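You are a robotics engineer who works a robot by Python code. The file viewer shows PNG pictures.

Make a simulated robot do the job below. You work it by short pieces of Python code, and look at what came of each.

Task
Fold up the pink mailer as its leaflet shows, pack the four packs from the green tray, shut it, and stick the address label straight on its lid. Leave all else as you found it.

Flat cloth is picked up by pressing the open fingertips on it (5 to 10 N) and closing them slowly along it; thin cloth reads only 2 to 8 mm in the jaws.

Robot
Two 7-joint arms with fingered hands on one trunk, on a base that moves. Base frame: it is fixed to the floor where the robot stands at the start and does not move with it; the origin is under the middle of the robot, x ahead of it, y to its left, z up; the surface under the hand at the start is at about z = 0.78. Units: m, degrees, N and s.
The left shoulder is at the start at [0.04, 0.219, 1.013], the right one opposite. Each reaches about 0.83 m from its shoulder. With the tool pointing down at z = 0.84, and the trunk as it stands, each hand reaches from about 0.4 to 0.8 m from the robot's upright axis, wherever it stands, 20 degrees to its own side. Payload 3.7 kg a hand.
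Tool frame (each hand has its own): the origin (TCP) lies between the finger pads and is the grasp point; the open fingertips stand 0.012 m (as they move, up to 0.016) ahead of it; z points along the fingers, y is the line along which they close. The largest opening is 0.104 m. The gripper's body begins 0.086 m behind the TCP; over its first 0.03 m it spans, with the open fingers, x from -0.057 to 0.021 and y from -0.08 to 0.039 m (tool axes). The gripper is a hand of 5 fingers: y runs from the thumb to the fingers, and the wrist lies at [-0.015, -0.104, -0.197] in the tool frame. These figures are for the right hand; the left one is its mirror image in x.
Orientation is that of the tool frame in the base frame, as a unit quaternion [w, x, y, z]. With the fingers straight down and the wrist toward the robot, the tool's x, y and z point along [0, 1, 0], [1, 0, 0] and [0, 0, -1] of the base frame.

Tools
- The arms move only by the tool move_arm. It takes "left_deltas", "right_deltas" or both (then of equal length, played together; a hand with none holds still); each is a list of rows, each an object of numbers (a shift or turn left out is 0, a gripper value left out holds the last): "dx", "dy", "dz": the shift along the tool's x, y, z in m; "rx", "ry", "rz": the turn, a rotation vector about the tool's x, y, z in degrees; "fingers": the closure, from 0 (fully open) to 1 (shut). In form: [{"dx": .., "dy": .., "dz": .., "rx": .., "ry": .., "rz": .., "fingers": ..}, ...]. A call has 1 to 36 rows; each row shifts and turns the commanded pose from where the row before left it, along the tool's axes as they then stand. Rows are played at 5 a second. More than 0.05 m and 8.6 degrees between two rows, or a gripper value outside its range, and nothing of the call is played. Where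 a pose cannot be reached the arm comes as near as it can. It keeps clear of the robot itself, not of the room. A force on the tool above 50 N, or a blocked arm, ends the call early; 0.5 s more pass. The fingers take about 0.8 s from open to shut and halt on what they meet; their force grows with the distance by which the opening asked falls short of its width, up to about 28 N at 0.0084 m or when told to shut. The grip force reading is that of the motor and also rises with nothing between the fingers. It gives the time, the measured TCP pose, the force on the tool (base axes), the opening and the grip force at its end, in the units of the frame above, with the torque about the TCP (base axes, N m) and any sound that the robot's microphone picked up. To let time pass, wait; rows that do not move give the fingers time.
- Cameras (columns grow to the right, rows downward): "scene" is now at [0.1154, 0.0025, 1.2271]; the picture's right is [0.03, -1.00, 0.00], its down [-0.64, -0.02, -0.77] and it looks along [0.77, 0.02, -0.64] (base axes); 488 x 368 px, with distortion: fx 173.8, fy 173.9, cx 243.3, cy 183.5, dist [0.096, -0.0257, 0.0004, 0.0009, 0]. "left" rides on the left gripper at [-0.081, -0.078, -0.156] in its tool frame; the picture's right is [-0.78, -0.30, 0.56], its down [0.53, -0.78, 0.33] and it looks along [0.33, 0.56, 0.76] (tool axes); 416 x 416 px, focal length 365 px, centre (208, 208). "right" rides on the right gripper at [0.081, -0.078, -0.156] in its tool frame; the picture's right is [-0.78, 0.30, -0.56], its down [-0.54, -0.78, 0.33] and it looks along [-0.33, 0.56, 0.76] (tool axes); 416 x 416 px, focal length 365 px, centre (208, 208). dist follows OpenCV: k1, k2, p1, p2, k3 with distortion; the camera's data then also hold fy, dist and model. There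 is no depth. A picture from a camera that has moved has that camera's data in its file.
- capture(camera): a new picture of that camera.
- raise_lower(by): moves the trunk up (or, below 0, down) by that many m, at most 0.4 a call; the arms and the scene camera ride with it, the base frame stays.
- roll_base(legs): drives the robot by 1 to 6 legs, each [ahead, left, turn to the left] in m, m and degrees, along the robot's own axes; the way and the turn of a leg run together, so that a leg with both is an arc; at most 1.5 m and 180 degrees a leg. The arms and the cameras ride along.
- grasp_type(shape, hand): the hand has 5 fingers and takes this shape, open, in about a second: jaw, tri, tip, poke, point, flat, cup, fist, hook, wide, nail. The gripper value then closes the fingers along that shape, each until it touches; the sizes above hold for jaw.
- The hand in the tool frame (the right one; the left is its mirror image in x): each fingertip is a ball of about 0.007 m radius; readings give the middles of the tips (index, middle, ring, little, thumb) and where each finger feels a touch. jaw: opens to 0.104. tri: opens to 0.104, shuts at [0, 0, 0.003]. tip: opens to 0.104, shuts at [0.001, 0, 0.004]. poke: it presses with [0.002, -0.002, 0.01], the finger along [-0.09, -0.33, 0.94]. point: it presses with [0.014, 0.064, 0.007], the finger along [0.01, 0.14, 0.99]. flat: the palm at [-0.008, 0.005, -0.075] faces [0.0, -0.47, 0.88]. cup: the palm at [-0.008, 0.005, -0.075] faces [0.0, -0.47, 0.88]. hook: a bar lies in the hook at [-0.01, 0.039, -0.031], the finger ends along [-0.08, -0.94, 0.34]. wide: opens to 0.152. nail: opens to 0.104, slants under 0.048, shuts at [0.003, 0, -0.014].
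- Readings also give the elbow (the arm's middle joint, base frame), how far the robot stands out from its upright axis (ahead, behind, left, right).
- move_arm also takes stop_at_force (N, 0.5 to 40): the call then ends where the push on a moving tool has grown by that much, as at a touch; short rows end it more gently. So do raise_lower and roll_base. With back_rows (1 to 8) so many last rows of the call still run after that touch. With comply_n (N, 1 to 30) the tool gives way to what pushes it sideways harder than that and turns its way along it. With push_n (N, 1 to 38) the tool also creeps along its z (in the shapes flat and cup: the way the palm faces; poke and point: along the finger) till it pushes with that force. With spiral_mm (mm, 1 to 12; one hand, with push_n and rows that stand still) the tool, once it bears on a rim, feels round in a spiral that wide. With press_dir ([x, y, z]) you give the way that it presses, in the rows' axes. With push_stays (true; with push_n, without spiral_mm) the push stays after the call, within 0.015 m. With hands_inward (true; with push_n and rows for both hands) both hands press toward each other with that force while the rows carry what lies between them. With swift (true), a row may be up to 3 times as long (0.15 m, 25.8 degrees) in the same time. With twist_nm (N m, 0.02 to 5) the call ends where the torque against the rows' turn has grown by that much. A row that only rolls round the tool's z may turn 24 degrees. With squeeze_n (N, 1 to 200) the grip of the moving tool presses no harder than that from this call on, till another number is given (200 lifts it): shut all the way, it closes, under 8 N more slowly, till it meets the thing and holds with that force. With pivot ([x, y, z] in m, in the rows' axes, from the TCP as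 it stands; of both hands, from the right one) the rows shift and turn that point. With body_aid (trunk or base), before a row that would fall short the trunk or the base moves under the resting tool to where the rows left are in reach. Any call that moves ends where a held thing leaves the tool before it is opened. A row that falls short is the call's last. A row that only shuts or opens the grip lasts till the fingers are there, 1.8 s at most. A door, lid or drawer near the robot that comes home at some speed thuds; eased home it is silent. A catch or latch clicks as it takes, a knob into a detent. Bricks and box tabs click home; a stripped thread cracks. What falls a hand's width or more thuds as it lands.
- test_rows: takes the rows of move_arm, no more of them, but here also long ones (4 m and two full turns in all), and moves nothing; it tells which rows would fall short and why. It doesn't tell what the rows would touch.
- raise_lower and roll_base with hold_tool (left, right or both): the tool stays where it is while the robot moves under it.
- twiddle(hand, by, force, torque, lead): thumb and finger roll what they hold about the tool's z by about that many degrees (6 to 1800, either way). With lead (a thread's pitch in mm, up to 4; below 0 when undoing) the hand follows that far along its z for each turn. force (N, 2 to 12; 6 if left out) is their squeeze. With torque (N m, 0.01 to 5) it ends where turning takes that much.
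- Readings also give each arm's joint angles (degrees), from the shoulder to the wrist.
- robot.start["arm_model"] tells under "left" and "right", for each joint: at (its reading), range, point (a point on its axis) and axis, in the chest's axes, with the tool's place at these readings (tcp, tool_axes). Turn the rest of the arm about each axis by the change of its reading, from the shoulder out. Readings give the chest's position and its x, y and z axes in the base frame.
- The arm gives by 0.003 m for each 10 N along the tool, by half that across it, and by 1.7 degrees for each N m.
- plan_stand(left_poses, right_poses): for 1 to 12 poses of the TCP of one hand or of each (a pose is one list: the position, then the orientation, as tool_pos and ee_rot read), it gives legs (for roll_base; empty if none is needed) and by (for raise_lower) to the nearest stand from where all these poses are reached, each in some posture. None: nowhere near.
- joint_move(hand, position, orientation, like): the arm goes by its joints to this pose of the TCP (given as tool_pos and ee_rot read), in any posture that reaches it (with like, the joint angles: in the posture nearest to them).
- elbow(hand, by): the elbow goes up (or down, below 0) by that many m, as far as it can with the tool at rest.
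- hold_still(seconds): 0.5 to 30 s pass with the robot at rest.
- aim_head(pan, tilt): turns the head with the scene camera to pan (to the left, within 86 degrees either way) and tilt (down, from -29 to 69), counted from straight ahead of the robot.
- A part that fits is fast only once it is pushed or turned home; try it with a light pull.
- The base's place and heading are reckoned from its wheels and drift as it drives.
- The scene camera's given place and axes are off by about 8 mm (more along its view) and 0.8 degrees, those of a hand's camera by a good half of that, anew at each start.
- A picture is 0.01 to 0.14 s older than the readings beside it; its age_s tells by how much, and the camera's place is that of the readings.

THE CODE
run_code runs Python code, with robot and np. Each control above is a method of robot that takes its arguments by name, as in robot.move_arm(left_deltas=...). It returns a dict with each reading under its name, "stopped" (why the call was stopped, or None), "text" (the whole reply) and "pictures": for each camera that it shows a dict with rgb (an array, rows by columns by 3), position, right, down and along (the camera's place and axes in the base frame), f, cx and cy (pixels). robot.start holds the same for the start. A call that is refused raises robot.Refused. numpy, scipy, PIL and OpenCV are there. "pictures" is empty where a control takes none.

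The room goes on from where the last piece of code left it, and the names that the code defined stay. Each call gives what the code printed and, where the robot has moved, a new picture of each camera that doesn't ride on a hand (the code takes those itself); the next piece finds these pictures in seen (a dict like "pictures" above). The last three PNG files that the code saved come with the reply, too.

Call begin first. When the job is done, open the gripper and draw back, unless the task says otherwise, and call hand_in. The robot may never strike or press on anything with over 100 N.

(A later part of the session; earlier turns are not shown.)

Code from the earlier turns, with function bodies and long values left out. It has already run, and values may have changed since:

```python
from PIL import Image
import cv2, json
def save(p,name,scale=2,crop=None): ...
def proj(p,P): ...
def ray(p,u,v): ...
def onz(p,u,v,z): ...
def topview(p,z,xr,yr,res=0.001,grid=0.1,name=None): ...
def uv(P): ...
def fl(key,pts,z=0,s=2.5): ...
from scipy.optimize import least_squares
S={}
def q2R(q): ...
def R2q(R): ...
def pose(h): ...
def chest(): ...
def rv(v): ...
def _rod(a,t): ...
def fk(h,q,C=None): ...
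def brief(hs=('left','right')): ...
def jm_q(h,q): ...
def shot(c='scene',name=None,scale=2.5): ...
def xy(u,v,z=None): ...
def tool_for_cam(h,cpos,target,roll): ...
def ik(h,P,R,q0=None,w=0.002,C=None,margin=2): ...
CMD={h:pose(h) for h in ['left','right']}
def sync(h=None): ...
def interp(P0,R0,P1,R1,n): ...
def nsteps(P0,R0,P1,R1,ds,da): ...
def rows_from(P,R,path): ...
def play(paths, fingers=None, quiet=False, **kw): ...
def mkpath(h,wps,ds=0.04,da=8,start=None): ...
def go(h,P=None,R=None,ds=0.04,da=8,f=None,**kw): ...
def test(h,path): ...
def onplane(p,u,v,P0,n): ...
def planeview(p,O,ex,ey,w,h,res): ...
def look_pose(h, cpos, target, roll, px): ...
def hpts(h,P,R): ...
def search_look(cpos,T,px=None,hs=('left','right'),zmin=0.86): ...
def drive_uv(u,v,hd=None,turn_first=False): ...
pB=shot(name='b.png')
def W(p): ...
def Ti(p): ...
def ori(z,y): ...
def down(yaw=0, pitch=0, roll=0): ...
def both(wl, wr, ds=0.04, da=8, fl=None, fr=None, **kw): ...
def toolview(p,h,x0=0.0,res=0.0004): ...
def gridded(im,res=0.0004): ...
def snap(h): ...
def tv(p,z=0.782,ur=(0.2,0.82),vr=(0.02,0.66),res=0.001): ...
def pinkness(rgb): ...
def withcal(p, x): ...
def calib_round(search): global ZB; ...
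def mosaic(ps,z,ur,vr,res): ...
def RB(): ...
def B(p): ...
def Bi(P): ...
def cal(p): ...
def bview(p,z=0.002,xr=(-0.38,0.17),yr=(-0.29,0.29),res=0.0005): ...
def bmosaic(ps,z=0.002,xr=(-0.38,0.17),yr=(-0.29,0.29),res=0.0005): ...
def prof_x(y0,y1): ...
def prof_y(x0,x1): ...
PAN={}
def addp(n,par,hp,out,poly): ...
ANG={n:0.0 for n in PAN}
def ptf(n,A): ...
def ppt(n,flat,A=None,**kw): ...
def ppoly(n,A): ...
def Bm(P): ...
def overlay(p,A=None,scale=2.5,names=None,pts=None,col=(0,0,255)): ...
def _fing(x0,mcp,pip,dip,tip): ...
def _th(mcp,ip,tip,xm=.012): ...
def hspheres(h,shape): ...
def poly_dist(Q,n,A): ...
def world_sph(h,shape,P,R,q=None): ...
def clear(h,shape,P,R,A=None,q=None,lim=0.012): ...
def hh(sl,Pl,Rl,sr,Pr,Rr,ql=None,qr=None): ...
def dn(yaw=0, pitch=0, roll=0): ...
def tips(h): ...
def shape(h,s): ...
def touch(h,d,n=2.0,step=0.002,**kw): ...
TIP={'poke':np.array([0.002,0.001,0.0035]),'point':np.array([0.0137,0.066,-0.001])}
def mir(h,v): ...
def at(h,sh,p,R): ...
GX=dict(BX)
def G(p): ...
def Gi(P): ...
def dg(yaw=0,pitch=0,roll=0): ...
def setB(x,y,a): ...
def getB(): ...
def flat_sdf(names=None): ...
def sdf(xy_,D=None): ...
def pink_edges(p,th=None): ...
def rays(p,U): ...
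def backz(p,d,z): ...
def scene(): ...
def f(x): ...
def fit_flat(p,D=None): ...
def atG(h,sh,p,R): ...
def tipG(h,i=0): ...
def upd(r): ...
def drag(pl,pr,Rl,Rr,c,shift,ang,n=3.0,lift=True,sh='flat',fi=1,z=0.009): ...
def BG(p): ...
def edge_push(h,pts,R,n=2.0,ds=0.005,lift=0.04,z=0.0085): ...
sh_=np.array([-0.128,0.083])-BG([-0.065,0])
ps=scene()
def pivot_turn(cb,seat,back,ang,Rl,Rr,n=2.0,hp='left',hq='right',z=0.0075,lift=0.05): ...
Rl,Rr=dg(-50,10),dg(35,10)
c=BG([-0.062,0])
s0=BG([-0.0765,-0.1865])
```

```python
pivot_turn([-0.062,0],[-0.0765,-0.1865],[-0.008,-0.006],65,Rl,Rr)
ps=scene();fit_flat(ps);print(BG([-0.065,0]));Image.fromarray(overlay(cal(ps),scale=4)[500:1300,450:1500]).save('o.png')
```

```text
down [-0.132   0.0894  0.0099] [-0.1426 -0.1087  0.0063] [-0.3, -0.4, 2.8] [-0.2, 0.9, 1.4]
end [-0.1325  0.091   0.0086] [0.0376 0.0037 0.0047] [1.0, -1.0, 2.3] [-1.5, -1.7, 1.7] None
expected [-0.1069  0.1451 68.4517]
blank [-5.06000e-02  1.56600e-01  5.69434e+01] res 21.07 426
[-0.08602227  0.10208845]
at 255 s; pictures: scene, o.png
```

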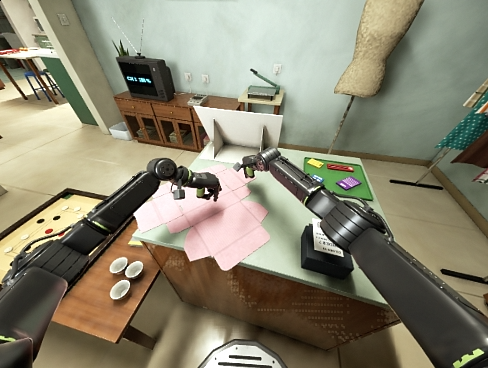

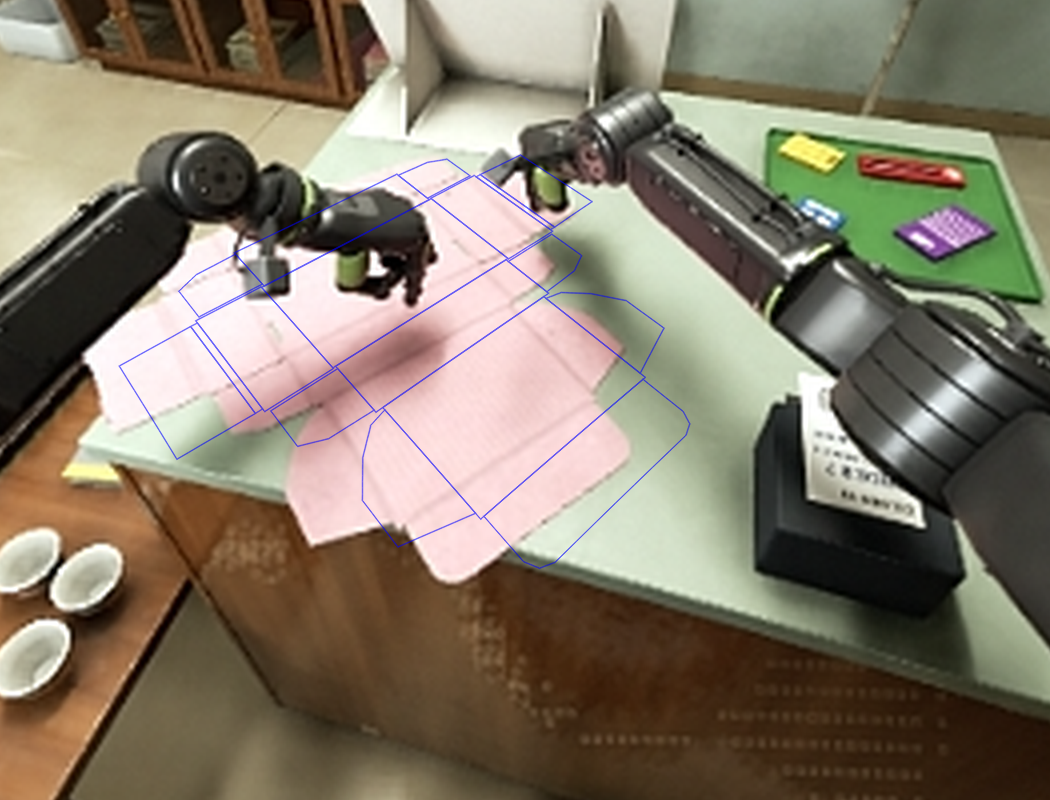

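```python
def fit_flat(p,D=None,multi=True):
    U=pink_edges(p);Pg=Gi(backz(cal(p),rays(p,U),0.783))[:,:2];b0=getB()
    def f(x):
        a=np.radians(x[2]);L=(Pg-x[:2])@np.array([[np.cos(a),-np.sin(a)],[np.sin(a),np.cos(a)]]);return sdf(L,D)*1000+1.0
    best=None;rng=np.random.default_rng(0)
    for k in range(25 if multi else 1):
        x0=b0+(k>0)*rng.normal(size=3)*[0.04,0.04,15]
        s=least_squares(f,x0,loss='soft_l1',f_scale=3,x_scale=[.001,.001,.3],max_nfev=40);s=least_squares(f,s.x,loss='cauchy',f_scale=1.5,x_scale=[.001,.001,.3],max_nfev=30)
        if best is None or s.cost<best.cost: best=s
    s=best;setB(*s.x);print('blank',s.x.round(4).tolist(),'res',np.median(abs(f(s.x))).round(2),len(U));return s.x
def extent():
    P=np.vstack([Gi(Bm(ppoly(n,ANG))) for n in PAN]);return P.min(0).round(3),P.max(0).round(3)
fit_flat(ps);print(BG([-0.065,0]),extent(),S['right_elbow']);Image.fromarray(overlay(cal(ps),scale=4)[500:1300,450:1500]).save('o.png')
```

```text
blank [-0.0528, 0.1876, 50.1385] res 5.31 426
[-0.09450243  0.13766389] (array([-0.35 , -0.142,  0.001]), array([0.193, 0.408, 0.001])) [0.3216, -0.0535, 1.024]
at 255 s; pictures: o.png
```

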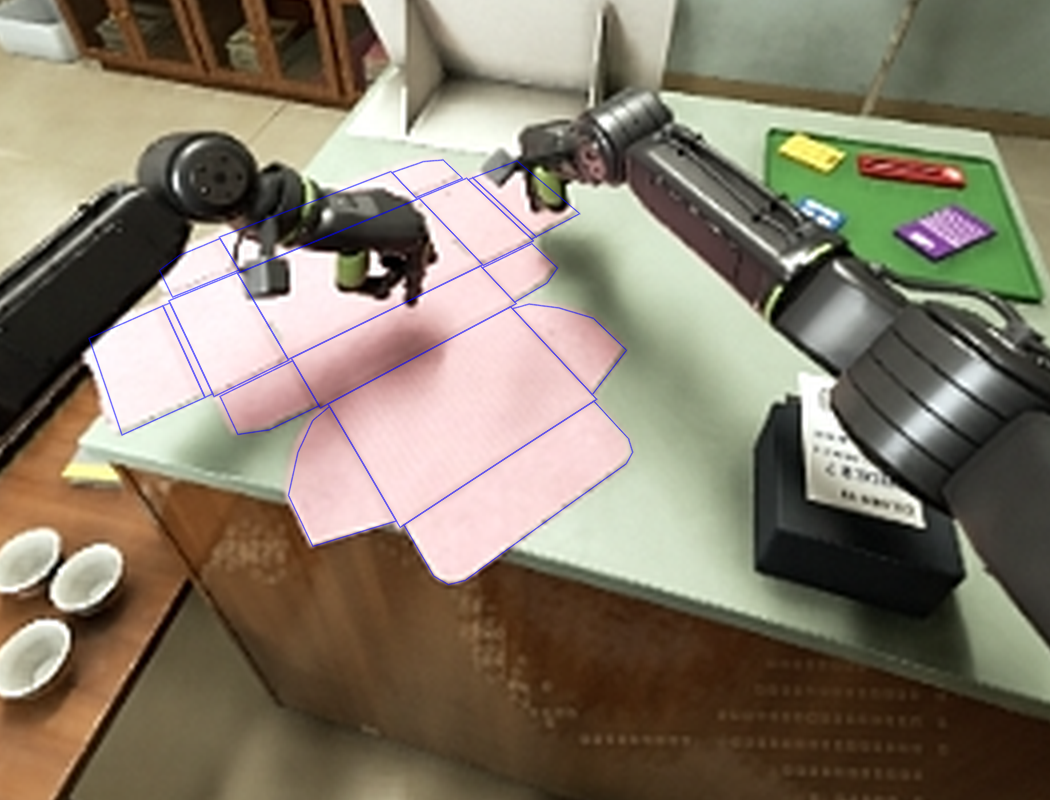

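```python
Z0=0.780;ZM=0.0015
for n in PAN: PAN[n]['poly'][:,2]=ZM;PAN[n]['hp'][2]=ZM
def R2(a): return rv([0,0,a])[:2,:2]
def seat_move(sl,bl,sr,br,steps,Rl,Rr,n=1.5,z=0.008,lift=0.05,dry=False,cb=(-0.065,0),Rl2=None,Rr2=None):
    # sl,sr: seats (blank xy); bl,br: offsets for coming down; steps: list of (centre xy, angle)
    sl,bl,sr,br,cb=[np.array(v,float) for v in(sl,bl,sr,br,cb)]
    c=BG(cb);a=getB()[2];seq=[]
    for c1,a1 in steps:
        c1=np.array(c1,float);N=int(max(abs(a1-a)/2.5,np.linalg.norm(c1-c)/0.008))+1
        seq+=[(c+(c1-c)*(i+1)/N,a+(a1-a)*(i+1)/N) for i in range(N)];c,a=c1,a1
    pth={};st={}
    for h,s_,b_,R,R_2 in[('left',sl,bl,Rl,Rl2),('right',sr,br,Rr,Rr2)]:
        st[h]=BG(s_+b_);pts=[BG(s_+b_*t) for t in(.66,.33,0)]+[c_+R2(a_)@(s_-cb) for c_,a_ in seq]
        Rs=[x[1] for x in interp(np.zeros(3),R,np.zeros(3),R if R_2 is None else R_2,len(pts))]
        pth[h]=[atG(h,'poke',[*p,z],r) for p,r in zip(pts,Rs)]
    if dry:
        for i in list(range(0,len(pth['left']),8))+[-1]:
            L,Rg=pth['left'][i],pth['right'][i];ql,el,_=ik('left',*L);qr,er,_=ik('right',*Rg);print(i,Gi(L[0]).round(3),Gi(Rg[0]).round(3),round(el,3),round(er,3),hh('poke',*L,'poke',*Rg,ql,qr))
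        return
    pd=[float(v) for v in Rr.T@[0,0,-1]]
    both([atG('left','poke',[*st['left'],0.06],Rl)],[atG('right','poke',[*st['right'],0.06],Rr)],quiet=True)
    both([atG('left','poke',[*st['left'],z],Rl)],[atG('right','poke',[*st['right'],z],Rr)],ds=0.015,quiet=True)
    kw=dict(push_n=n,press_dir=pd) if n else {}
    play({h:[CMD[h]]*5 for h in CMD},quiet=True,**kw);print('down',tipG('left'),tipG('right'),S['left_ft_force'],S['right_ft_force'])
    play(pth,quiet=True,**kw);print('end',tipG('left'),tipG('right'),S['left_ft_force'],S['right_ft_force'],S['stopped'])
    o=c-R2(a)@cb;setB(o[0],o[1],a);print('expected',getB().round(4));sync()
    both([(CMD['left'][0]+[0,0,lift],None)],[(CMD['right'][0]+[0,0,lift],None)],quiet=True)
args=([-0.149,0.127],[-0.006,0.018],[-0.149,-0.127],[-0.006,-0.018],[((-0.135,0.09),52),((-0.135,0.08),95)],dg(-60,5),dg(35,5))
seat_move(*args,dry=True)
```

```text
0 [-0.256  0.161  0.011] [-0.044 -0.021  0.011] 0.0 0.0 (143, 'palm', 'cam')
8 [-0.275  0.117  0.011] [-0.078 -0.045  0.011] 0.0 0.0 (120, 'palm', 'cam')
16 [-0.284  0.063  0.011] [-0.052 -0.044  0.011] 0.0 0.0 (92, 'palm', 'cam')
24 [-0.267  0.011  0.011] [-0.015 -0.014  0.011] 0.0 0.0 (64, 'palm', 'cam')
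-1 [-0.253 -0.013  0.011] [-0.001  0.005  0.011] 0.0 0.0 (64, 'palm', 'cam')
at 255 s; pictures: none, as the robot has not moved
```

```python
seat_move(*args)
ps=scene();fit_flat(ps);print(BG([-0.065,0]),extent());Image.fromarray(overlay(cal(ps),scale=4)[500:1300,450:1500]).save('o.png')
```

```text
down [-0.2663  0.1606  0.0088] [-0.0433 -0.0231  0.0061] [0.7, 0.1, 0.0] [0.2, -1.2, 3.6]
end [-0.2588 -0.0108  0.0089] [-0.001   0.0101  0.0075] [0.6, 0.7, 1.1] [-1.5, -0.1, 2.7] None
expected [-0.1407  0.1448 95.    ]
blank [-0.1371, 0.1503, 93.3595] res 2.2 400
[-0.1332533   0.08545812] (array([-0.404, -0.209,  0.001]), array([0.129, 0.302, 0.001]))
at 268 s; pictures: scene, o.png
```

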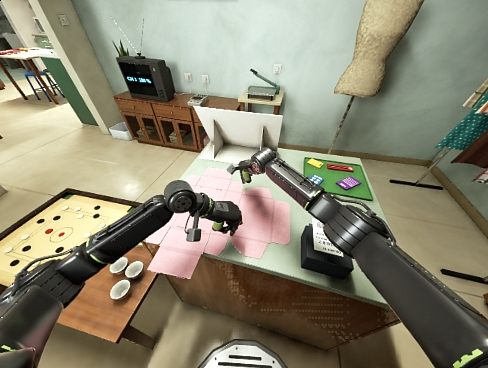

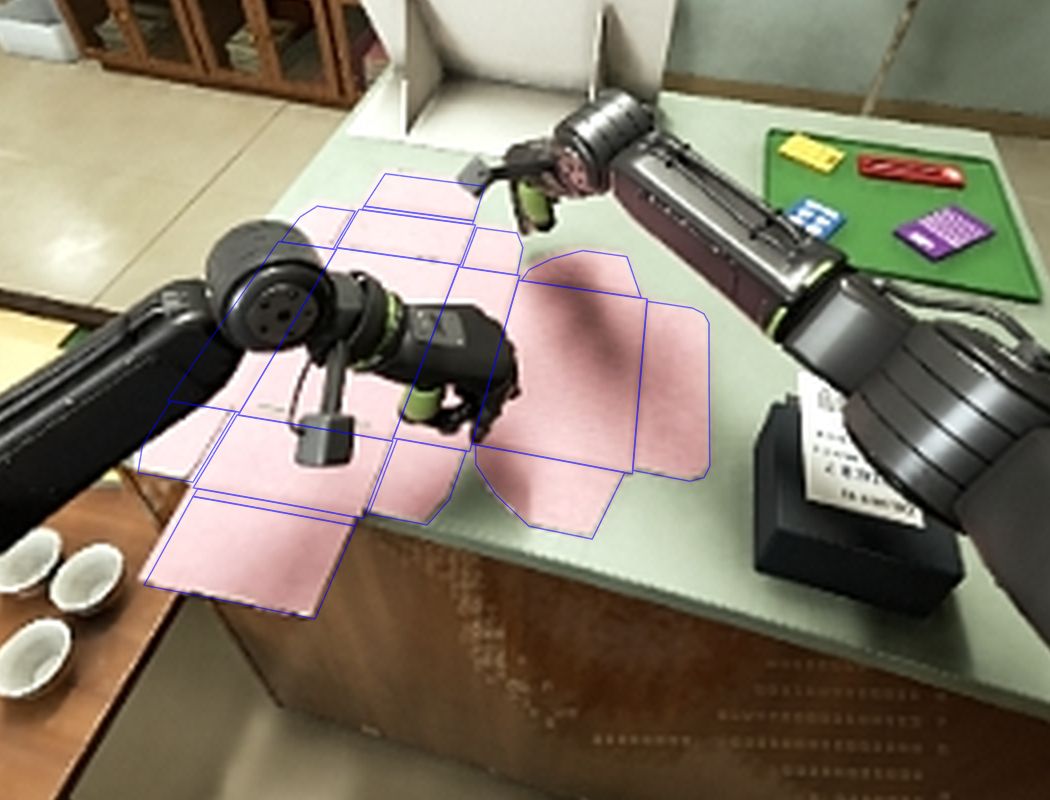

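```python
def hold(h,pG,R,n=8,sh='poke',z=0.011,above=0.06):
    pd=[float(v) for v in R.T@[0,0,-1]]
    go(h,*atG(h,sh,[*pG,above],R),quiet=True);go(h,*atG(h,sh,[*pG,z],R),ds=0.015,quiet=True)
    play({h:[CMD[h]]*8},push_n=n,press_dir=pd,push_stays=True,quiet=True);print('hold',h,tipG(h),S[h+'_ft_force'],S['stopped'])
def release(h,up=0.05):
    sync(h);go(h,CMD[h][0]+[0,0,up],None,ds=0.02,quiet=True)
def fing(h,f,n=1): upd(robot.move_arm(**{h+'_deltas':[{'fingers':float(f)}]*n}))
both([atG('left','poke',[-0.15,0.14,0.07],dg(-50,10))],[(G([-0.15,-0.12,0.12]),dg(15,6))],quiet=True)
hold('left',BG([-0.03,0.0]),dg(-50,10),n=7)
shape('right','nail');fing('right',0.6,2);print(S['right_fingertips'],S['right_finger_gap'])
TIP['nailT']=np.array([0.001,-0.0287,-0.0142])
e=BG([-0.236,0.167]);Rn=dg(5,6);fw=R2(5)@[1,0]
go('right',*atG('right','nailT',[*(e-fw*0.014),0.05],Rn),quiet=True)
go('right',*atG('right','nailT',[*(e-fw*0.014),0.016],Rn),ds=0.015,quiet=True)
touch('right',[0,0,-0.014],n=2,step=0.0015);print(tipG('right',4),tipG('right',0))
p=shot('right',scale=2)
```

```text
hold left [-0.1327  0.1187  0.0101] [-1.6, 0.0, 6.8] None
[[0.0014, 0.028, -0.0133], [-0.0088, -0.004, -0.046], [-0.0246, -0.0069, -0.0552], [-0.037, -0.0078, -0.0627], [0.001, -0.0284, -0.0145]] 0.0417
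t 280.8 stopped stopped in row 9 (right hand): the force on the tool changed by as much as was asked; the commanded pose now lies on the row's line, as far along as the tool got base [0.011, 0.1887, -6.7] chest z 1.1322 out [0.626, 0.363, 0.467, 0.36]
  right [0.3938, 0.129, 0.7746] [0.041, 0.782, 0.622, 0.03] F [0.2, -0.6, 1.0] gap 0.0417 q [39.0, 17.8, -76.6, 118.3, -0.4, -104.3, 81.6]
  >> left_still pressing with: 7 | left_touch: [[-0.0048, 0.006, 0.0128], -, -, -, -] | right_touch: [-, -, -, -, [-0.0018, -0.0315, -0.0069]] | right joints allow a turn about the tool's z of: [30.0, -270.0] | stopped in row 9 (right hand): the force on the tool changed by as much as was asked; the commanded pose now lies on the row's line, as far along as the tool got
[-0.3039 -0.0967  0.0061] [-0.2467 -0.0917  0.0107]
at 281 s; pictures: scene, right.png
```

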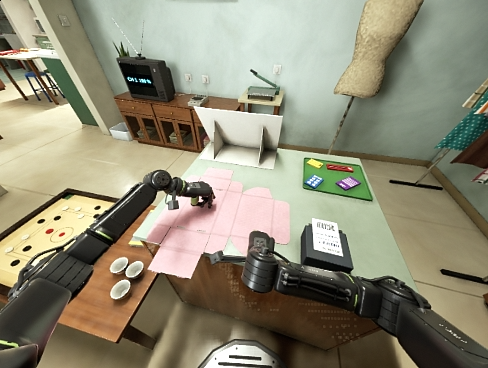

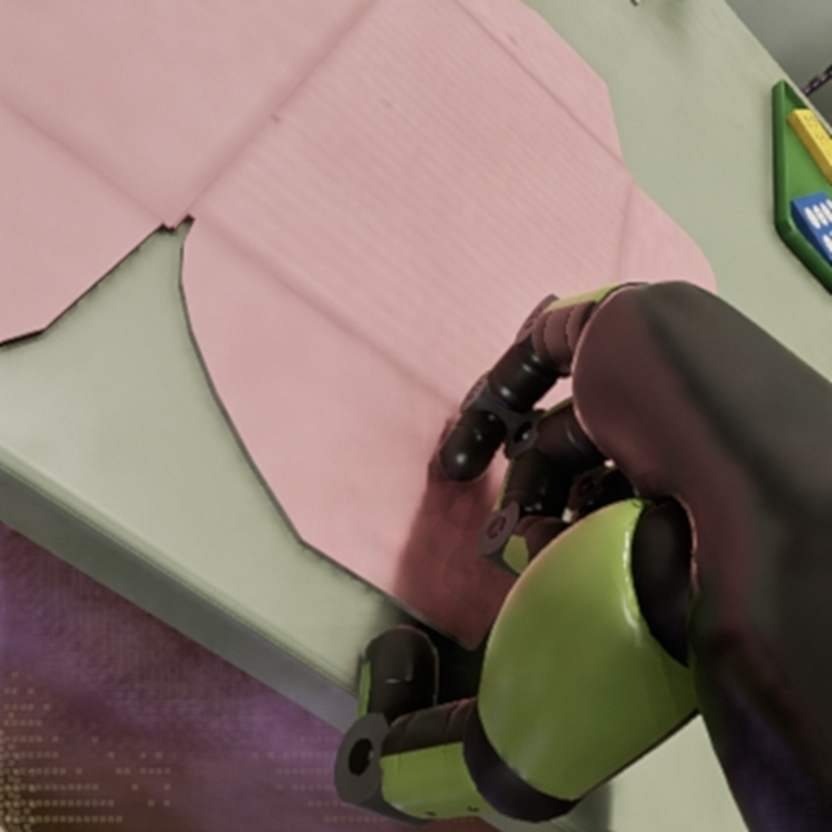

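```python
pd=[float(v) for v in Rn.T@[0,0,-1]];fwW=rv([0,0,GX['a']])@np.array([*fw,0])
for k in range(4):
    P,R=CMD['right'];play({'right':[(P+fwW*0.002*(i+1),R) for i in range(3)]},push_n=3,press_dir=pd,quiet=True)
    print(tipG('right',4),tipG('right',0),S['right_ft_force'],S.get('right_touch'),S['left_ft_force'],S['stopped'])
p=shot('right',scale=2)
```

```text
[-0.296  -0.0973  0.0065] [-0.2407 -0.0916  0.0108] [-2.0, -0.9, 4.4] [None, None, None, None, [-0.0035, -0.0313, -0.0079]] [0.1, 1.0, 6.4] None
[-0.2934 -0.0978  0.0058] [-0.2371 -0.0917  0.0109] [-3.0, 0.1, 3.4] [None, None, None, None, [-0.0021, -0.0296, -0.0066]] [-0.6, 0.4, 6.7] None
[-0.2857 -0.0952  0.0079] [-0.2296 -0.0903  0.0117] [-2.1, 1.2, 2.6] [None, None, None, None, [-0.0021, -0.0277, -0.0068]] [0.8, -0.8, 5.4] None
[-0.2793 -0.0972  0.0082] [-0.2236 -0.0921  0.0123] [-2.9, 0.7, 3.6] [None, None, None, None, [-0.0016, -0.0278, -0.0064]] [1.5, -0.9, 6.0] None
at 285 s; pictures: scene, right.png
```

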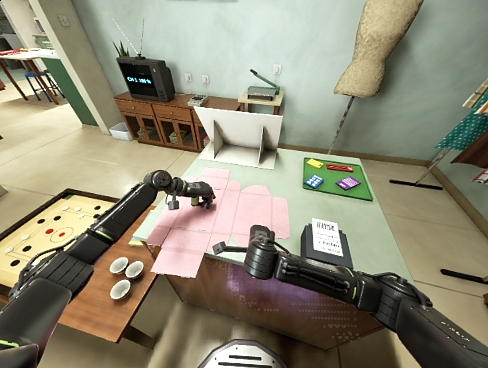

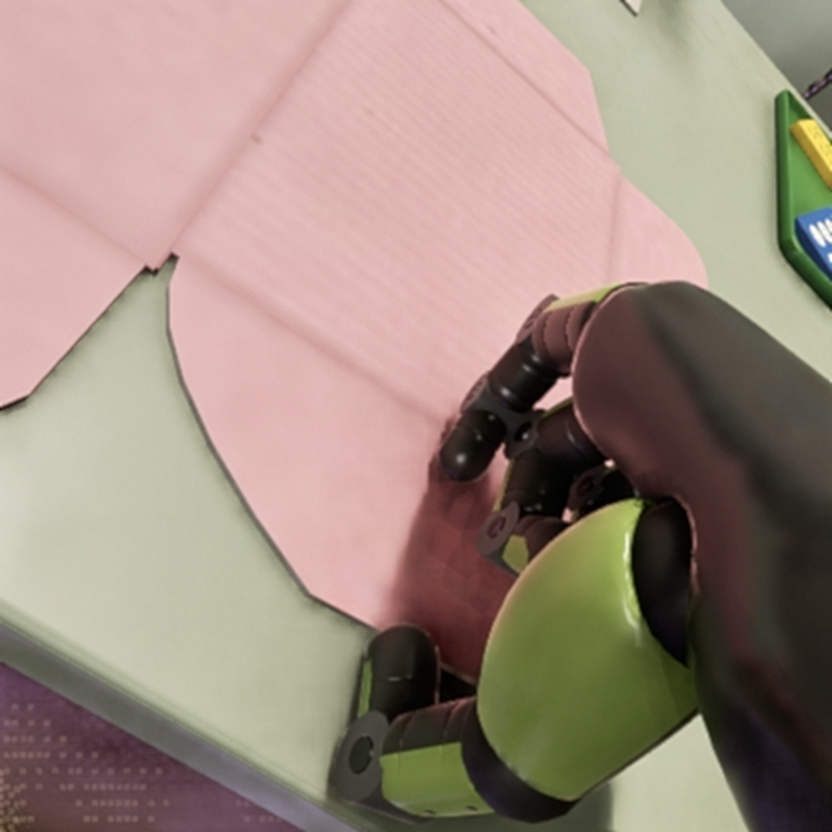

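```python
release('right',0.06);release('left',0.06);shape('right','poke')
both([atG('left','poke',[0.0,0.28,0.09],dg(-35,10))],[atG('right','poke',[-0.05,-0.1,0.12],dg(35,10))],quiet=True)
ps=scene();fit_flat(ps);print(BG([-0.065,0]),extent(),BG([-0.236,0.167]))
```

```text
blank [-0.1339, 0.1563, 96.291] res 2.16 420
[-0.12678345  0.09170415] (array([-0.403, -0.206,  0.001]), array([0.135, 0.313, 0.001])) [-0.27403994 -0.09656568]
at 292 s; pictures: scene
```

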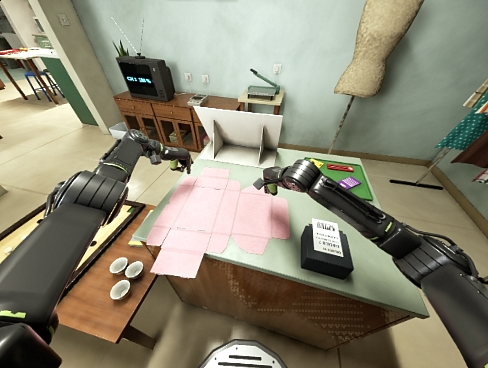

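```python
args=([0.078,-0.188],[0.008,-0.008],[-0.149,-0.127],[-0.006,-0.018],[((-0.19,0.085),90)],dg(-25,10),dg(35,10))
seat_move(*args,dry=True);seat_move(*args)
ps=scene();fit_flat(ps);print(extent(),BG([-0.236,0.167]));Image.fromarray(overlay(cal(ps),scale=4)[500:1300,450:1500]).save('o.png')
```

```text
0 [0.048 0.263 0.011] [0.021 0.017 0.011] 0.033 0.0 (169, 'cam', 'cam')
8 [0.009 0.237 0.011] [-0.045  0.004  0.011] 0.007 0.0 (163, 'cam', 'cam')
-1 [-0.003  0.23   0.011] [-0.063 -0.002  0.011] 0.0 0.0 (163, 'cam', 'cam')
down [-0.026   0.2462  0.0669] [-0.0628 -0.0703  0.0772] [0.4, 0.5, 0.6] [-0.5, -0.8, 0.2]
end [-0.0878  0.222   0.0609] [-0.1526 -0.0803  0.0698] [0.4, 0.3, -0.2] [0.6, 0.2, 0.2] None
expected [-0.19  0.15 90.  ]
blank [-0.1351, 0.155, 96.5215] res 1.99 429
(array([-0.404, -0.207,  0.001]), array([0.134, 0.312, 0.001])) [-0.27418798 -0.09840507]
at 299 s; pictures: scene, o.png
```

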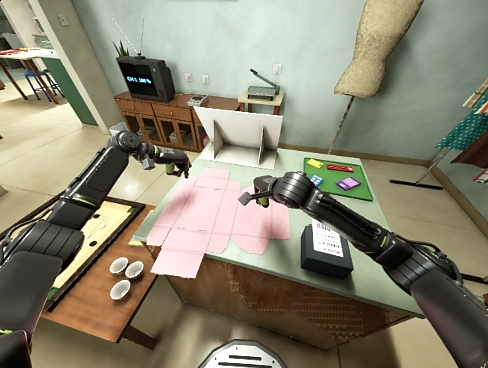

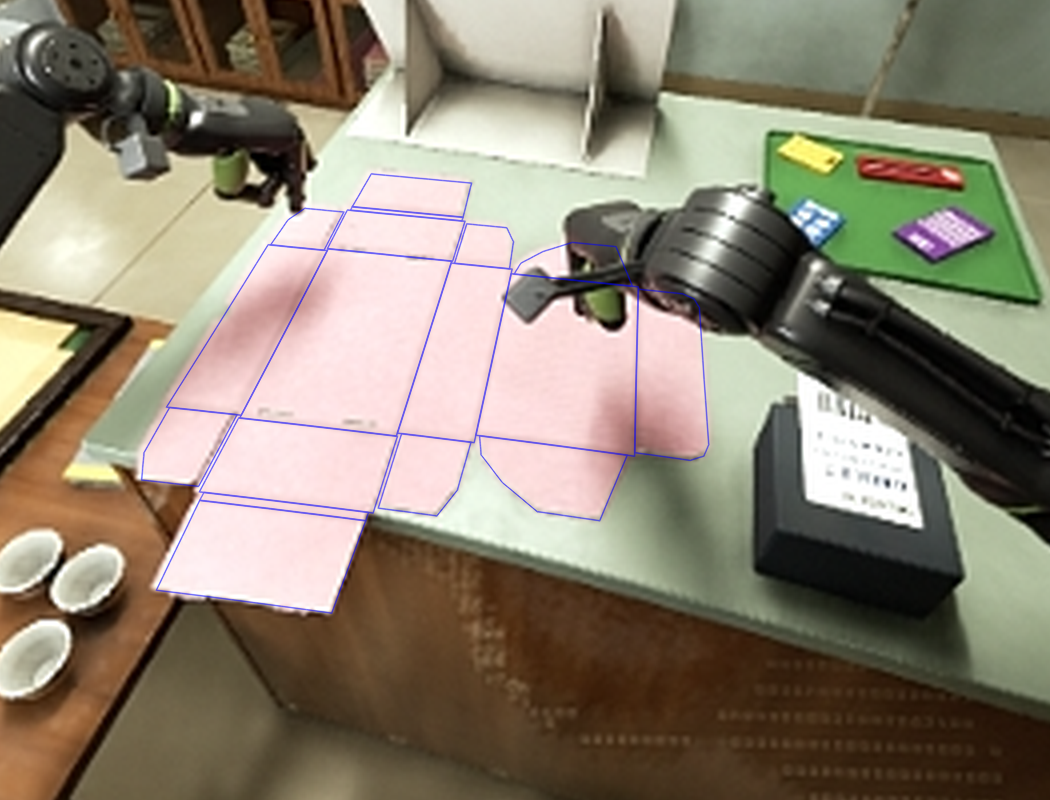

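```python
class Short(Exception): pass
def play(paths,fingers=None,quiet=False,tol=0.012,**kw):
    n=len(next(iter(paths.values())))
    for i in range(0,n,36):
        a={}
        for h,pa in paths.items():
            rows=rows_from(*CMD[h],pa[i:i+36])
            if fingers and h in fingers:
                f=fingers[h]
                for j,rw in enumerate(rows): rw['fingers']=float(f[i+j] if hasattr(f,'__len__') else f)
            a[h+'_deltas']=rows
        r=upd(robot.move_arm(**a,**kw))
        for h,pa in paths.items(): CMD[h]=pa[min(n,i+36)-1]
        if r['stopped']:
            for h in paths: sync(h)
            if 'stop_at_force' not in kw or 'as much as was asked' not in r['stopped']:
                brief(list(paths));raise Short(r['stopped'])
            break
        err=max(np.linalg.norm(CMD[h][0]-pose(h)[0]) for h in paths)
        if 'out of reach' in r['text'] or err>(tol+0.01 if 'push_n' in kw else tol):
            for h in paths: sync(h)
            brief(list(paths));raise Short(f'err {err}')
    if not quiet: brief(list(paths))
    return r
def settle(h):
    # re-base my idea of the commanded pose on the measured one (free air only)
    sync(h)
sync()
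args=([0.078,-0.188],[0.008,-0.008],[-0.149,-0.127],[-0.006,-0.018],[((-0.19,0.085),90)],dg(-10,28),dg(35,28))
seat_move(*args,dry=True)
print(test('left',[atG('left','poke',[0.05,0.25,0.06],dg(-10,28))])[:300])
```

```text
0 [0.045 0.262 0.011] [0.019 0.016 0.011] 0.006 0.0 (166, 'cam', 'cam')
8 [0.007 0.237 0.011] [-0.046  0.003  0.011] 0.0 0.0 (160, 'cam', 'cam')
-1 [-0.004  0.23   0.011] [-0.064 -0.002  0.011] 0.0 0.0 (161, 'cam', 'cam')
every row is in reach
left fingertips at the last pose, as now bent (base frame): [[0.807, 0.356, 0.841], [0.789, 0.379, 0.884], [0.791, 0.396, 0.89], [0.794, 0.409, 0.894], [0.785, 0.364, 0.879]]
at 299 s; pictures: scene
```

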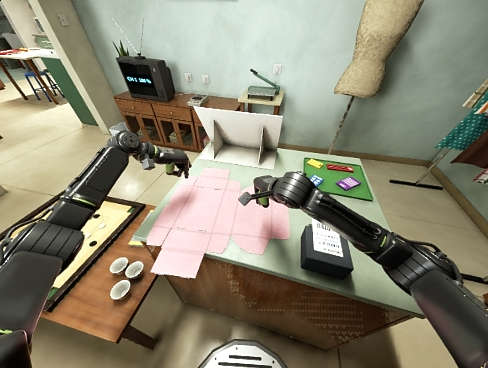

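```python
upd(robot.raise_lower(by=-0.03));sync()
args=([0.078,-0.188],[0.008,-0.008],[-0.149,-0.127],[-0.006,-0.018],[((-0.19,0.085),90)],dg(5,30),dg(35,30))
seat_move(*args,dry=True);seat_move(*args)
ps=scene();fit_flat(ps);print(extent(),BG([-0.236,0.167]));Image.fromarray(overlay(cal(ps),scale=4)[500:1300,450:1500]).save('o.png')
```

```text
0 [0.045 0.261 0.011] [0.019 0.016 0.011] 0.0 0.0 (131, 'cam', 'cam')
8 [0.007 0.236 0.011] [-0.046  0.003  0.011] 0.0 0.0 (121, 'cam', 'palm')
-1 [-0.005  0.23   0.011] [-0.064 -0.002  0.011] 0.0 0.0 (117, 'cam', 'palm')
down [0.0494 0.2632 0.0058] [0.0279 0.0162 0.006 ] [0.6, -0.6, 2.4] [0.2, 0.9, 1.0]
t 307.1 stopped stopped in row 7 (right hand): the arm was blocked (forearm on something outside); the commanded pose is now the measured one base [0.0113, 0.1887, -6.7] chest z 1.101 out [0.775, 0.379, 0.402, 0.327]
  left [0.7849, 0.3635, 0.7892] [0.199, 0.757, 0.601, 0.162] F [0.3, 0.2, 1.7] gap 0.0001 q [46.6, 22.0, -27.7, 54.5, 31.3, -26.5, 3.1]
  right [0.6771, 0.1504, 0.8002] [0.162, 0.574, 0.773, 0.216] F [0.5, -0.1, -0.4] gap 0.0002 q [48.3, 8.7, -55.8, 70.8, 3.8, -35.4, 41.9]
  >> left_touch: [[-0.0041, -0.0042, 0.0075], -, -, -, -] | left joints allow a turn about the tool's z of: [0.0, -90.0] | right joints allow a turn about the tool's z of: [50.0, -30.0] | the right forearm leant on something, up to 53 N | hardest press of base, trunk or arm so far: 49 N | stops so far: 1 | stopped in row 7 (right hand): the arm was blocked (forearm on something outside); the commanded pose is now the measured one
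Traceback (most recent call last):
  File "code47", line 4, in <module>
    seat_move(*args,dry=True);seat_move(*args)
                              ~~~~~~~~~^^^^^^^
  File "code40", line 26, in seat_move
    play(pth,quiet=True,**kw);print('end',tipG('left'),tipG('right'),S['left_ft_force'],S['right_ft_force'],S['stopped'])
    ~~~~^^^^^^^^^^^^^^^^^^^^^
  File "code46", line 18, in play
    brief(list(paths));raise Short(r['stopped'])
                       ^^^^^^^^^^^^^^^^^^^^^^^^^
Short: stopped in row 7 (right hand): the arm was blocked (forearm on something outside); the commanded pose is now the measured one
at 307 s; hardest press of base, trunk or arm so far: 49 N; pictures: scene
```

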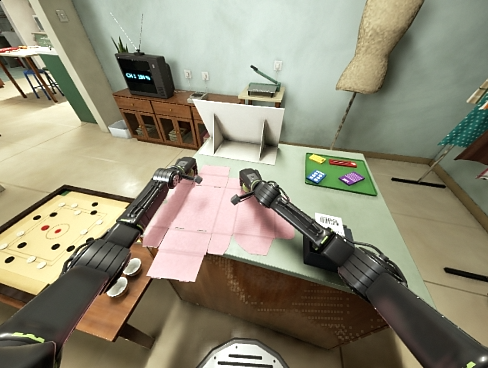

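```python
q_bump=S['right_joint angles'];C_bump=chest();print(Gi(fk('right',q_bump)[2]).round(3))
sync();both([(CMD['left'][0]+[0,0,0.06],None)],[(CMD['right'][0]+[0,0,0.08],None)],ds=0.02,quiet=True)
upd(robot.raise_lower(by=0.05));sync();brief()
go('right',*atG('right','poke',[-0.05,-0.16,0.2],dg(30,0)),quiet=True)
upd(robot.elbow(hand='right',by=0.05));sync()
ps=scene();fit_flat(ps)
def gview(p,z,xr,yr,res): 
    Rg=rv([0,0,GX['a']]);return planeview(p,G([xr[1],yr[1],z]),Rg@[0,-1,0],Rg@[-1,0,0],yr[1]-yr[0],xr[1]-xr[0],res)
save(ps,'s.png',3)
```

```text
[[-0.586 -0.3    0.322]
 [-0.573 -0.367  0.322]
 [-0.501 -0.368  0.259]
 [-0.328 -0.35   0.12 ]
 [-0.266 -0.277  0.115]
 [-0.161 -0.109  0.135]
 [-0.119 -0.08   0.115]]
t 309.7 stopped None base [0.0062, 0.1872, -6.7] chest z 1.1493 out [0.775, 0.351, 0.414, 0.336]
  left [0.7867, 0.3637, 0.8986] [0.2, 0.757, 0.601, 0.161] F [0.0, -1.2, 0.6] gap 0.0001 q [49.1, 24.3, -26.3, 62.7, 30.1, -36.2, 6.2]
  right [0.6789, 0.152, 0.929] [0.162, 0.573, 0.774, 0.216] F [0.4, -0.6, -0.1] gap 0.0002 q [55.3, 10.5, -55.4, 78.7, 12.1, -46.1, 39.0]
  >> hardest press of base, trunk or arm so far: 49 N | stops so far: 1
blank [-0.1531, 0.1481, 96.8632] res 2.35 482
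at 312 s; hardest press of base, trunk or arm so far: 49 N; pictures: scene, s.png
```

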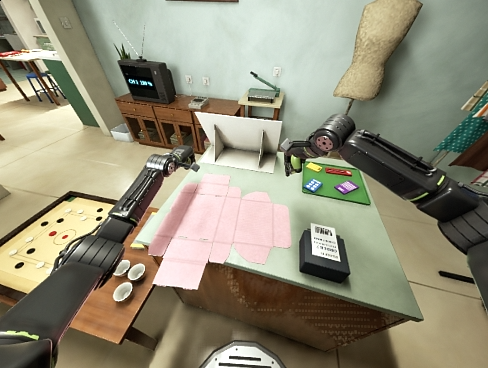

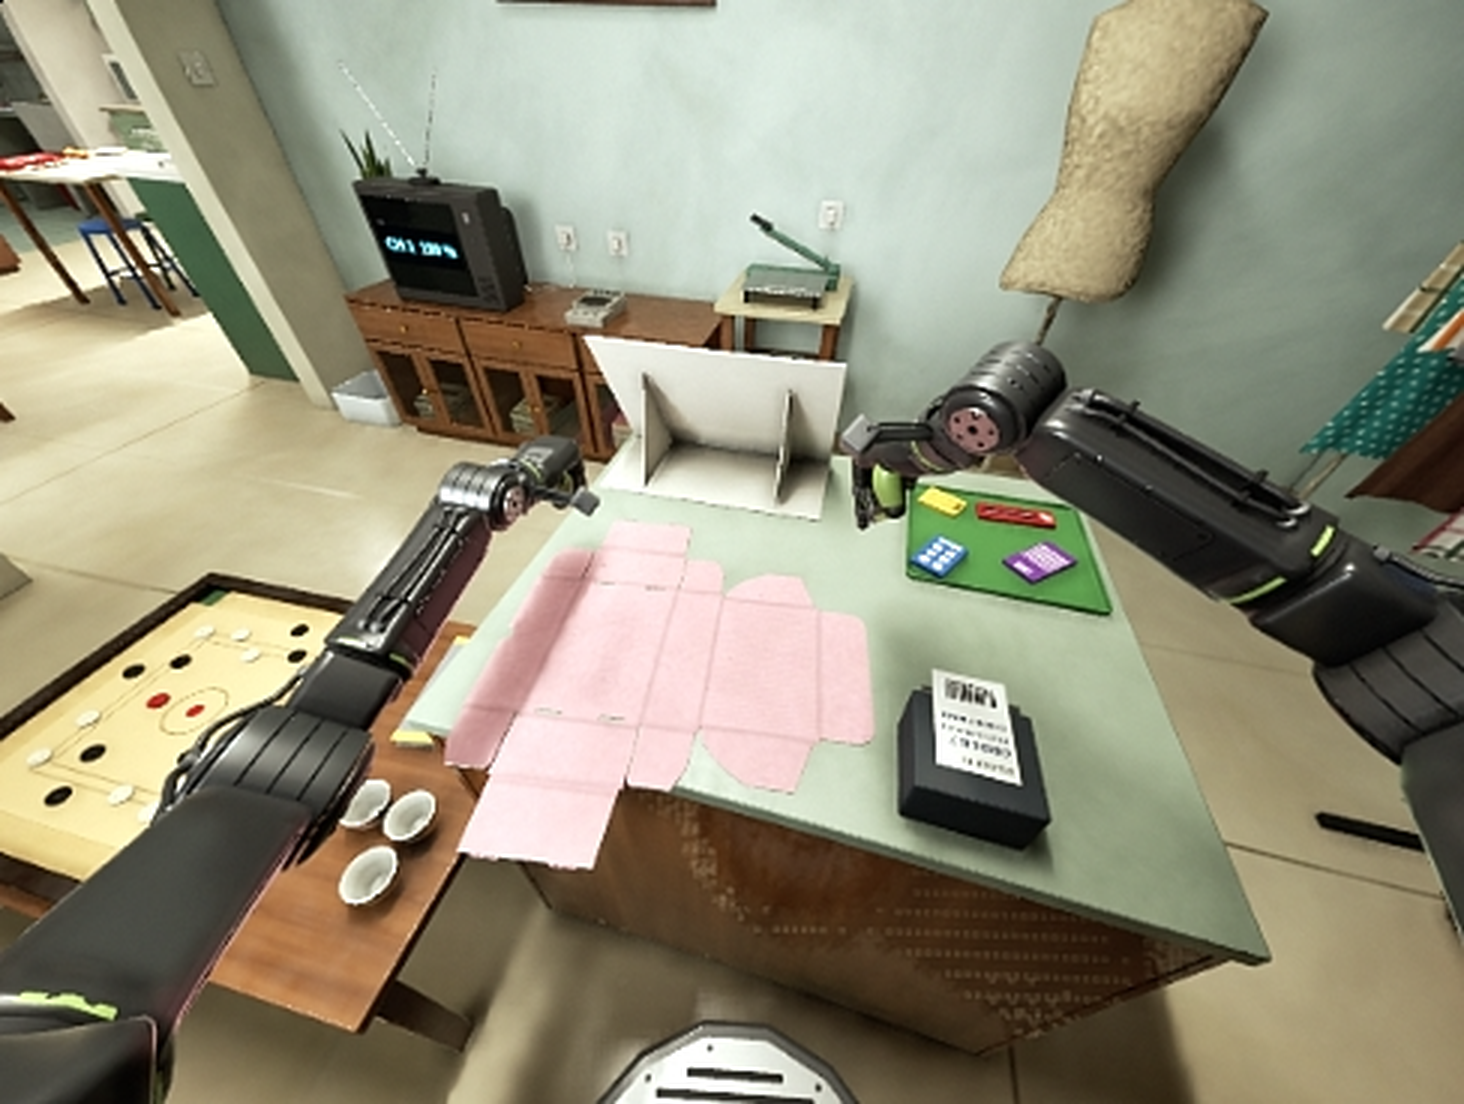

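```python
def box_d(Q,lo,hi): return np.linalg.norm(np.maximum(np.maximum(np.array(lo)-Q,Q-np.array(hi)),0),axis=1)
OBS={'disp':([-0.29,-0.37,0],[-0.125,-0.243,0.085]),'table':([-0.31,-0.565,-0.78],[0.41,0.327,0]),'leaf':([0.195,-0.10,0],[0.41,0.33,0.27]),'tray':([0.085,-0.55,0],[0.35,-0.255,0.022])}
def arm_sph(h,q,C=None):
    pts=fk(h,q,C)[2];Q=np.vstack([np.linspace(pts[1],pts[3],8),np.linspace(pts[3],pts[5],12)]);r=np.r_[np.full(8,0.058),0.058,np.full(10,0.045),0.05];return Q,r
def armclear(h,q,C=None,skip=()):
    Q,r=arm_sph(h,q,C);P,R,_=fk(h,q,C)
    e=np.array([[0.086,-0.086,-0.168],[-0.015,-0.078,-0.165],[-0.017,0.0,-0.11]])*([-1,1,1] if h=='left' else [1,1,1]);Q=np.vstack([Q,e@R.T+P]);r=np.r_[r,0.024,0.042,0.035]
    Qg=Gi(Q);o={k:float((box_d(Qg,*v)-r).min()) for k,v in OBS.items() if k not in skip};k=min(o,key=o.get);return round(o[k],3),k
print('at the bump',armclear('right',q_bump,C_bump))
def precheck(h,path,lim=0.02,step=3):
    q=np.array(S[h+'_joint angles']);worst=(9,'');qs=[]
    for i in sorted(set(list(range(step-1,len(path),step))+[len(path)-1])):
        q,e1_,e2_=ik(h,*path[i],q0=q,w=0.02,margin=0.5);c=armclear(h,q);qs.append((i,q,e1_,e2_))
        if c[0]<worst[0]: worst=(*c,i)
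    return worst,qs
_play0=play
LIM={'v':0.02}
def play(paths,check=True,**kw):
    if check:
        for h,pa in paths.items():
            if np.linalg.norm(pa[-1][0]-CMD[h][0])<1e-6 and len(pa)<15 and np.allclose(pa[-1][1],CMD[h][1]): continue
            w,qs=precheck(h,pa);now=armclear(h,S[h+'_joint angles'])[0]
            if w[0]<min(LIM['v'],now-0.004): raise Short(f'precheck {h} {w}')
            t=robot.test_rows(**{h+'_deltas':rows_from(*CMD[h],pa[:36])})['text']
            if not t.startswith('every row'): raise Short(h+' '+t[:400])
    r=_play0(paths,**kw)
    for h in paths:
        c=armclear(h,S[h+'_joint angles'])
        if c[0]<0.025: print('!! close',h,c)
    return r
a=gview(cal(ps),0.003,(-0.45,0.42),(-0.62,0.40),0.001);b=gview(cal({**pB,'hand':'scene'}),0.003,(-0.45,0.42),(-0.62,0.40),0.001)
for im in (a,b):
    for x in(-0.31,0.195,0.087):cv2.line(im,(0,int((0.42-x)/0.001)),(1020,int((0.42-x)/0.001)),(0,0,255),1)
    for y in(0.327,-0.255,-0.243,-0.097):cv2.line(im,(int((0.40-y)/0.001),0),(int((0.40-y)/0.001),870),(0,0,255),1)
Image.fromarray(np.hstack([a,b])).resize((1530,652)).save('cmp.png')
```

```text
at the bump (-0.007, 'disp')
at 312 s; hardest press of base, trunk or arm so far: 49 N; pictures: cmp.png
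```

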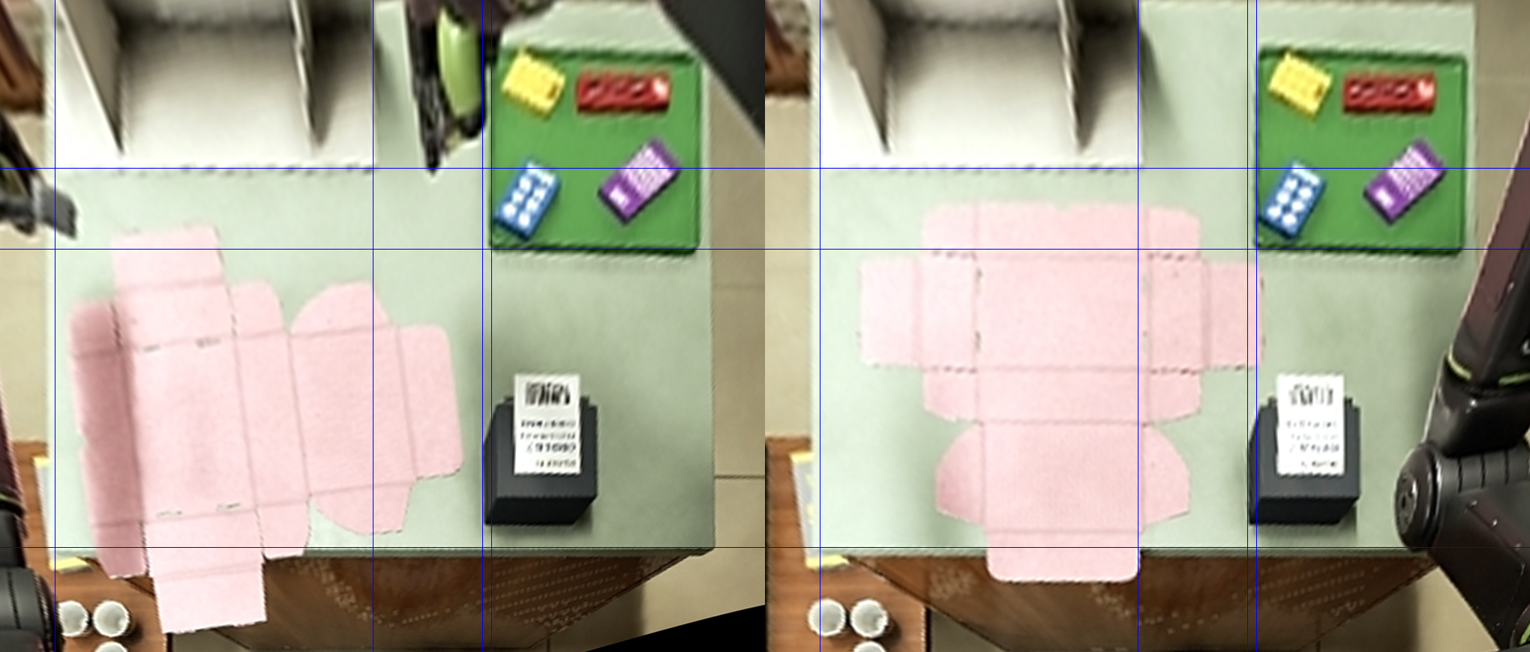

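```python
go('left',*atG('left','poke',[-0.1,0.27,0.10],dg(-50,15)),quiet=True)
s0=BG([-0.149,-0.127]);s1=BG([-0.155,-0.145]);print(s0)
edge_push('right',[s1,s0,s0+[-0.052,0.005]],dg(35,5),n=1.5,z=0.008)
print(armclear('right',S['right_joint angles']))
ps=scene();fit_flat(ps);print(extent(),BG([-0.236,0.167]),BG([0,0.115]))
```

```text
[-0.00918333  0.0153351 ]
down [0.0094 0.0124 0.0081] [0.2, 0.9, 2.1]
end [-0.0622  0.0214  0.0099] [0.6, -0.3, 1.3] None
(0.113, 'disp')
blank [-0.1896, 0.1587, 95.1289] res 2.18 450
(array([-0.458, -0.202,  0.001]), array([0.078, 0.314, 0.001])) [-0.33478799 -0.09123508] [-0.30409397  0.14846865]
at 322 s; hardest press of base, trunk or arm so far: 49 N; pictures: scene
```

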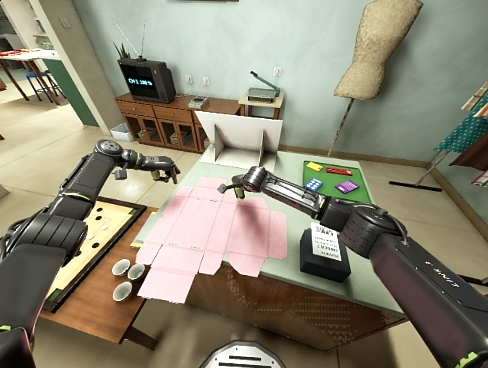

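```python
def envclear(h,sh,P,R,skip=()):
    Q,r,lab=world_sph(h,sh,P,R);Qg=Gi(Q);o={}
    for k,v in OBS.items():
        if k in skip: continue
        d=box_d(Qg,*v)-r;i=d.argmin()
        if d[i]<0.03:o[k]=(int(d[i]*1000),lab[i])
    return o
def clr(h,sh,P,R,A=None,q=None,lim=0.01):
    c=clear(h,sh,P,R,A,q,lim);c.pop('table',None);c.update(envclear(h,sh,P,R));return c
def tst(h,P,R):
    t=test(h,mkpath(h,[(P,R)],ds=0.2,da=30));return 'ok' if t.startswith('every') else t[:260]
for yw in [35,50,65]:
    for pt in [50,65]:
      for rl in [0]:
        P,R=atG('right','point',[-0.322,-0.10,-0.014],dg(yw,pt,rl))
        q,e1_,e2_=ik('right',P,R,[10,30,-30,110,0,0,0]);print(yw,pt,rl,q.round(),round(e1_,3),Gi(fk('right',q)[2][[3,5]]).round(2).tolist(),clr('right','point',P,R),armclear('right',q),tst('right',P,R))
```

```text
35 50 0 [-35.   9. -23. 104.   3.  19.  -9.] 0.0 [[-0.73, -0.44, 0.11], [-0.52, -0.27, -0.02]] {'wL': (-5, 'c3s1'), 'table': (4, 'c3s2')} (0.063, 'table') ok
35 65 0 [-24.  13. -34.  86.  17.  45. -17.] 0.0 [[-0.67, -0.45, 0.08], [-0.51, -0.27, -0.09]] {'wL': (-1, 'c3s1'), 'table': (4, 'c3s2')} (0.063, 'table') ok
50 50 0 [-24.  27. -33. 104.   6.  18.   2.] 0.0 [[-0.64, -0.52, 0.1], [-0.47, -0.32, -0.02]] {'wL': (-7, 'c3s1'), 'table': (1, 'c2s0')} (0.035, 'table') ok
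50 65 0 [-15.  25. -41.  85.  14.  44.  -4.] 0.0 [[-0.61, -0.5, 0.09], [-0.46, -0.31, -0.09]] {'wL': (-2, 'c3s1'), 'table': (0, 'c2s0')} (0.035, 'table') ok
65 50 0 [ -7.  41. -48.  99.   6.  23.  15.] 0.0 [[-0.55, -0.56, 0.12], [-0.41, -0.35, -0.02]] {'wL': (-7, 'c3s1'), 'disp': (19, 'palm'), 'table': (-9, 'c1s0')} (0.003, 'table') ok
65 65 0 [ -5.  31. -46.  81.   2.  48.  15.] 0.0 [[-0.55, -0.52, 0.09], [-0.4, -0.34, -0.09]] {'wL': (-2, 'c3s1'), 'disp': (23, 'palm'), 'table': (-13, 'palm')} (0.003, 'table') ok
at 322 s; hardest press of base, trunk or arm so far: 49 N; pictures: scene
```

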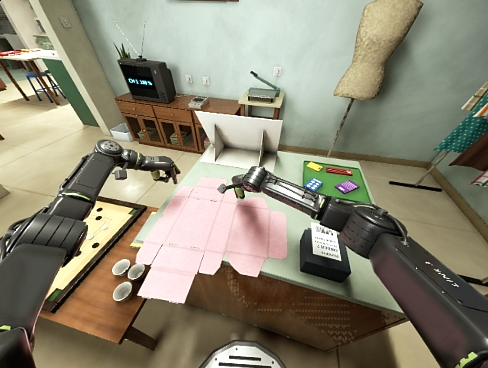

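```python
Rl=dg(-80,33);pH=BG([0.012,0.04]);P,R=atG('left','poke',[*pH,0.01],Rl);q,e1_,_=ik('left',P,R);print(q.round(),e1_,armclear('left',q))
for a in(100,120,130,140):print(a,clr('left','poke',P,R,dict(ANG,B=a),q))
hold('left',pH,Rl,n=9)
Rr=dg(35,55)
go('right',*atG('right','poke',[-0.2,-0.1,0.14],dg(35,20)),quiet=True);shape('right','point')
play({'right':mkpath('right',[atG('right','point',[-0.34,-0.12,0.12],dg(35,40)),atG('right','point',[-0.365,-0.125,0.03],Rr),atG('right','point',[-0.36,-0.125,-0.025],Rr)],ds=0.03,da=6)})
go('right',*atG('right','point',[-0.323,-0.10,-0.025],Rr),ds=0.015,quiet=True)
def F(h,t=1.5): upd(robot.hold_still(seconds=t));return (np.array(S[h+'_ft_force'])@rv([0,0,GX['a']])).round(2)
print(tipG('right'),F('right'),S['left_ft_force'])
p=shot('right',scale=2)
```

```text
[ 37.  34. -24.  51. 110. -94. -99.] 7.844256338053937e-07 (0.066, 'table')
100 {'floor': (0, 'c3s2'), 'table': (2, 'c3s2')}
120 {'floor': (0, 'c3s2'), 'table': (2, 'c3s2')}
130 {'floor': (0, 'c3s2'), 'lid': (5, 'c3s0'), 'table': (2, 'c3s2')}
140 {'floor': (0, 'c3s2'), 'lid': (-17, 'palm'), 'table': (2, 'c3s2')}
hold left [-0.2304  0.1693  0.0068] [-0.2, 0.4, 9.8] None
Traceback (most recent call last):
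  File "code52", line 7, in <module>
    play({'right':mkpath('right',[atG('right','point',[-0.34,-0.12,0.12],dg(35,40)),atG('right','point',[-0.365,-0.125,0.03],Rr),atG('right','point',[-0.36,-0.125,-0.025],Rr)],ds=0.03,da=6)})
    ~~~~^^^^^^^^^^^^^^^^^^^^^^^^^^^^^^^^^^^^^^^^^^^^^^^^^^^^^^^^^^^^^^^^^^^^^^^^^^^^^^^^^^^^^^^^^^^^^^^^^^^^^^^^^^^^^^^^^^^^^^^^^^^^^^^^^^^^^^^^^^^^^^^^^^^^^^^^^^^^^^^^^^^^^^^^^^^^^^^^^^^^^^^
  File "code49", line 26, in play
    if not t.startswith('every row'): raise Short(h+' '+t[:400])
                                      ^^^^^^^^^^^^^^^^^^^^^^^^^^
Short: right right hand would fall short: row 4, 5, 6 (row 4: joint 4 at its end (1 is at the shoulder); short by 0.004 m and 0.0 degrees; another posture of the arm reaches the last pose; with body_aid the robot looks for a place from which the rows are in reach)
right fingertips at the last pose, as now bent (base frame): [[0.3, 0.13, 0.753], [0.226, 0.083, 0.721], [0.225, 0.067, 0.721], [0.226, 0.055, 0.723
at 331 s; hardest press of base, trunk or arm so far: 49 N; pictures: scene
```

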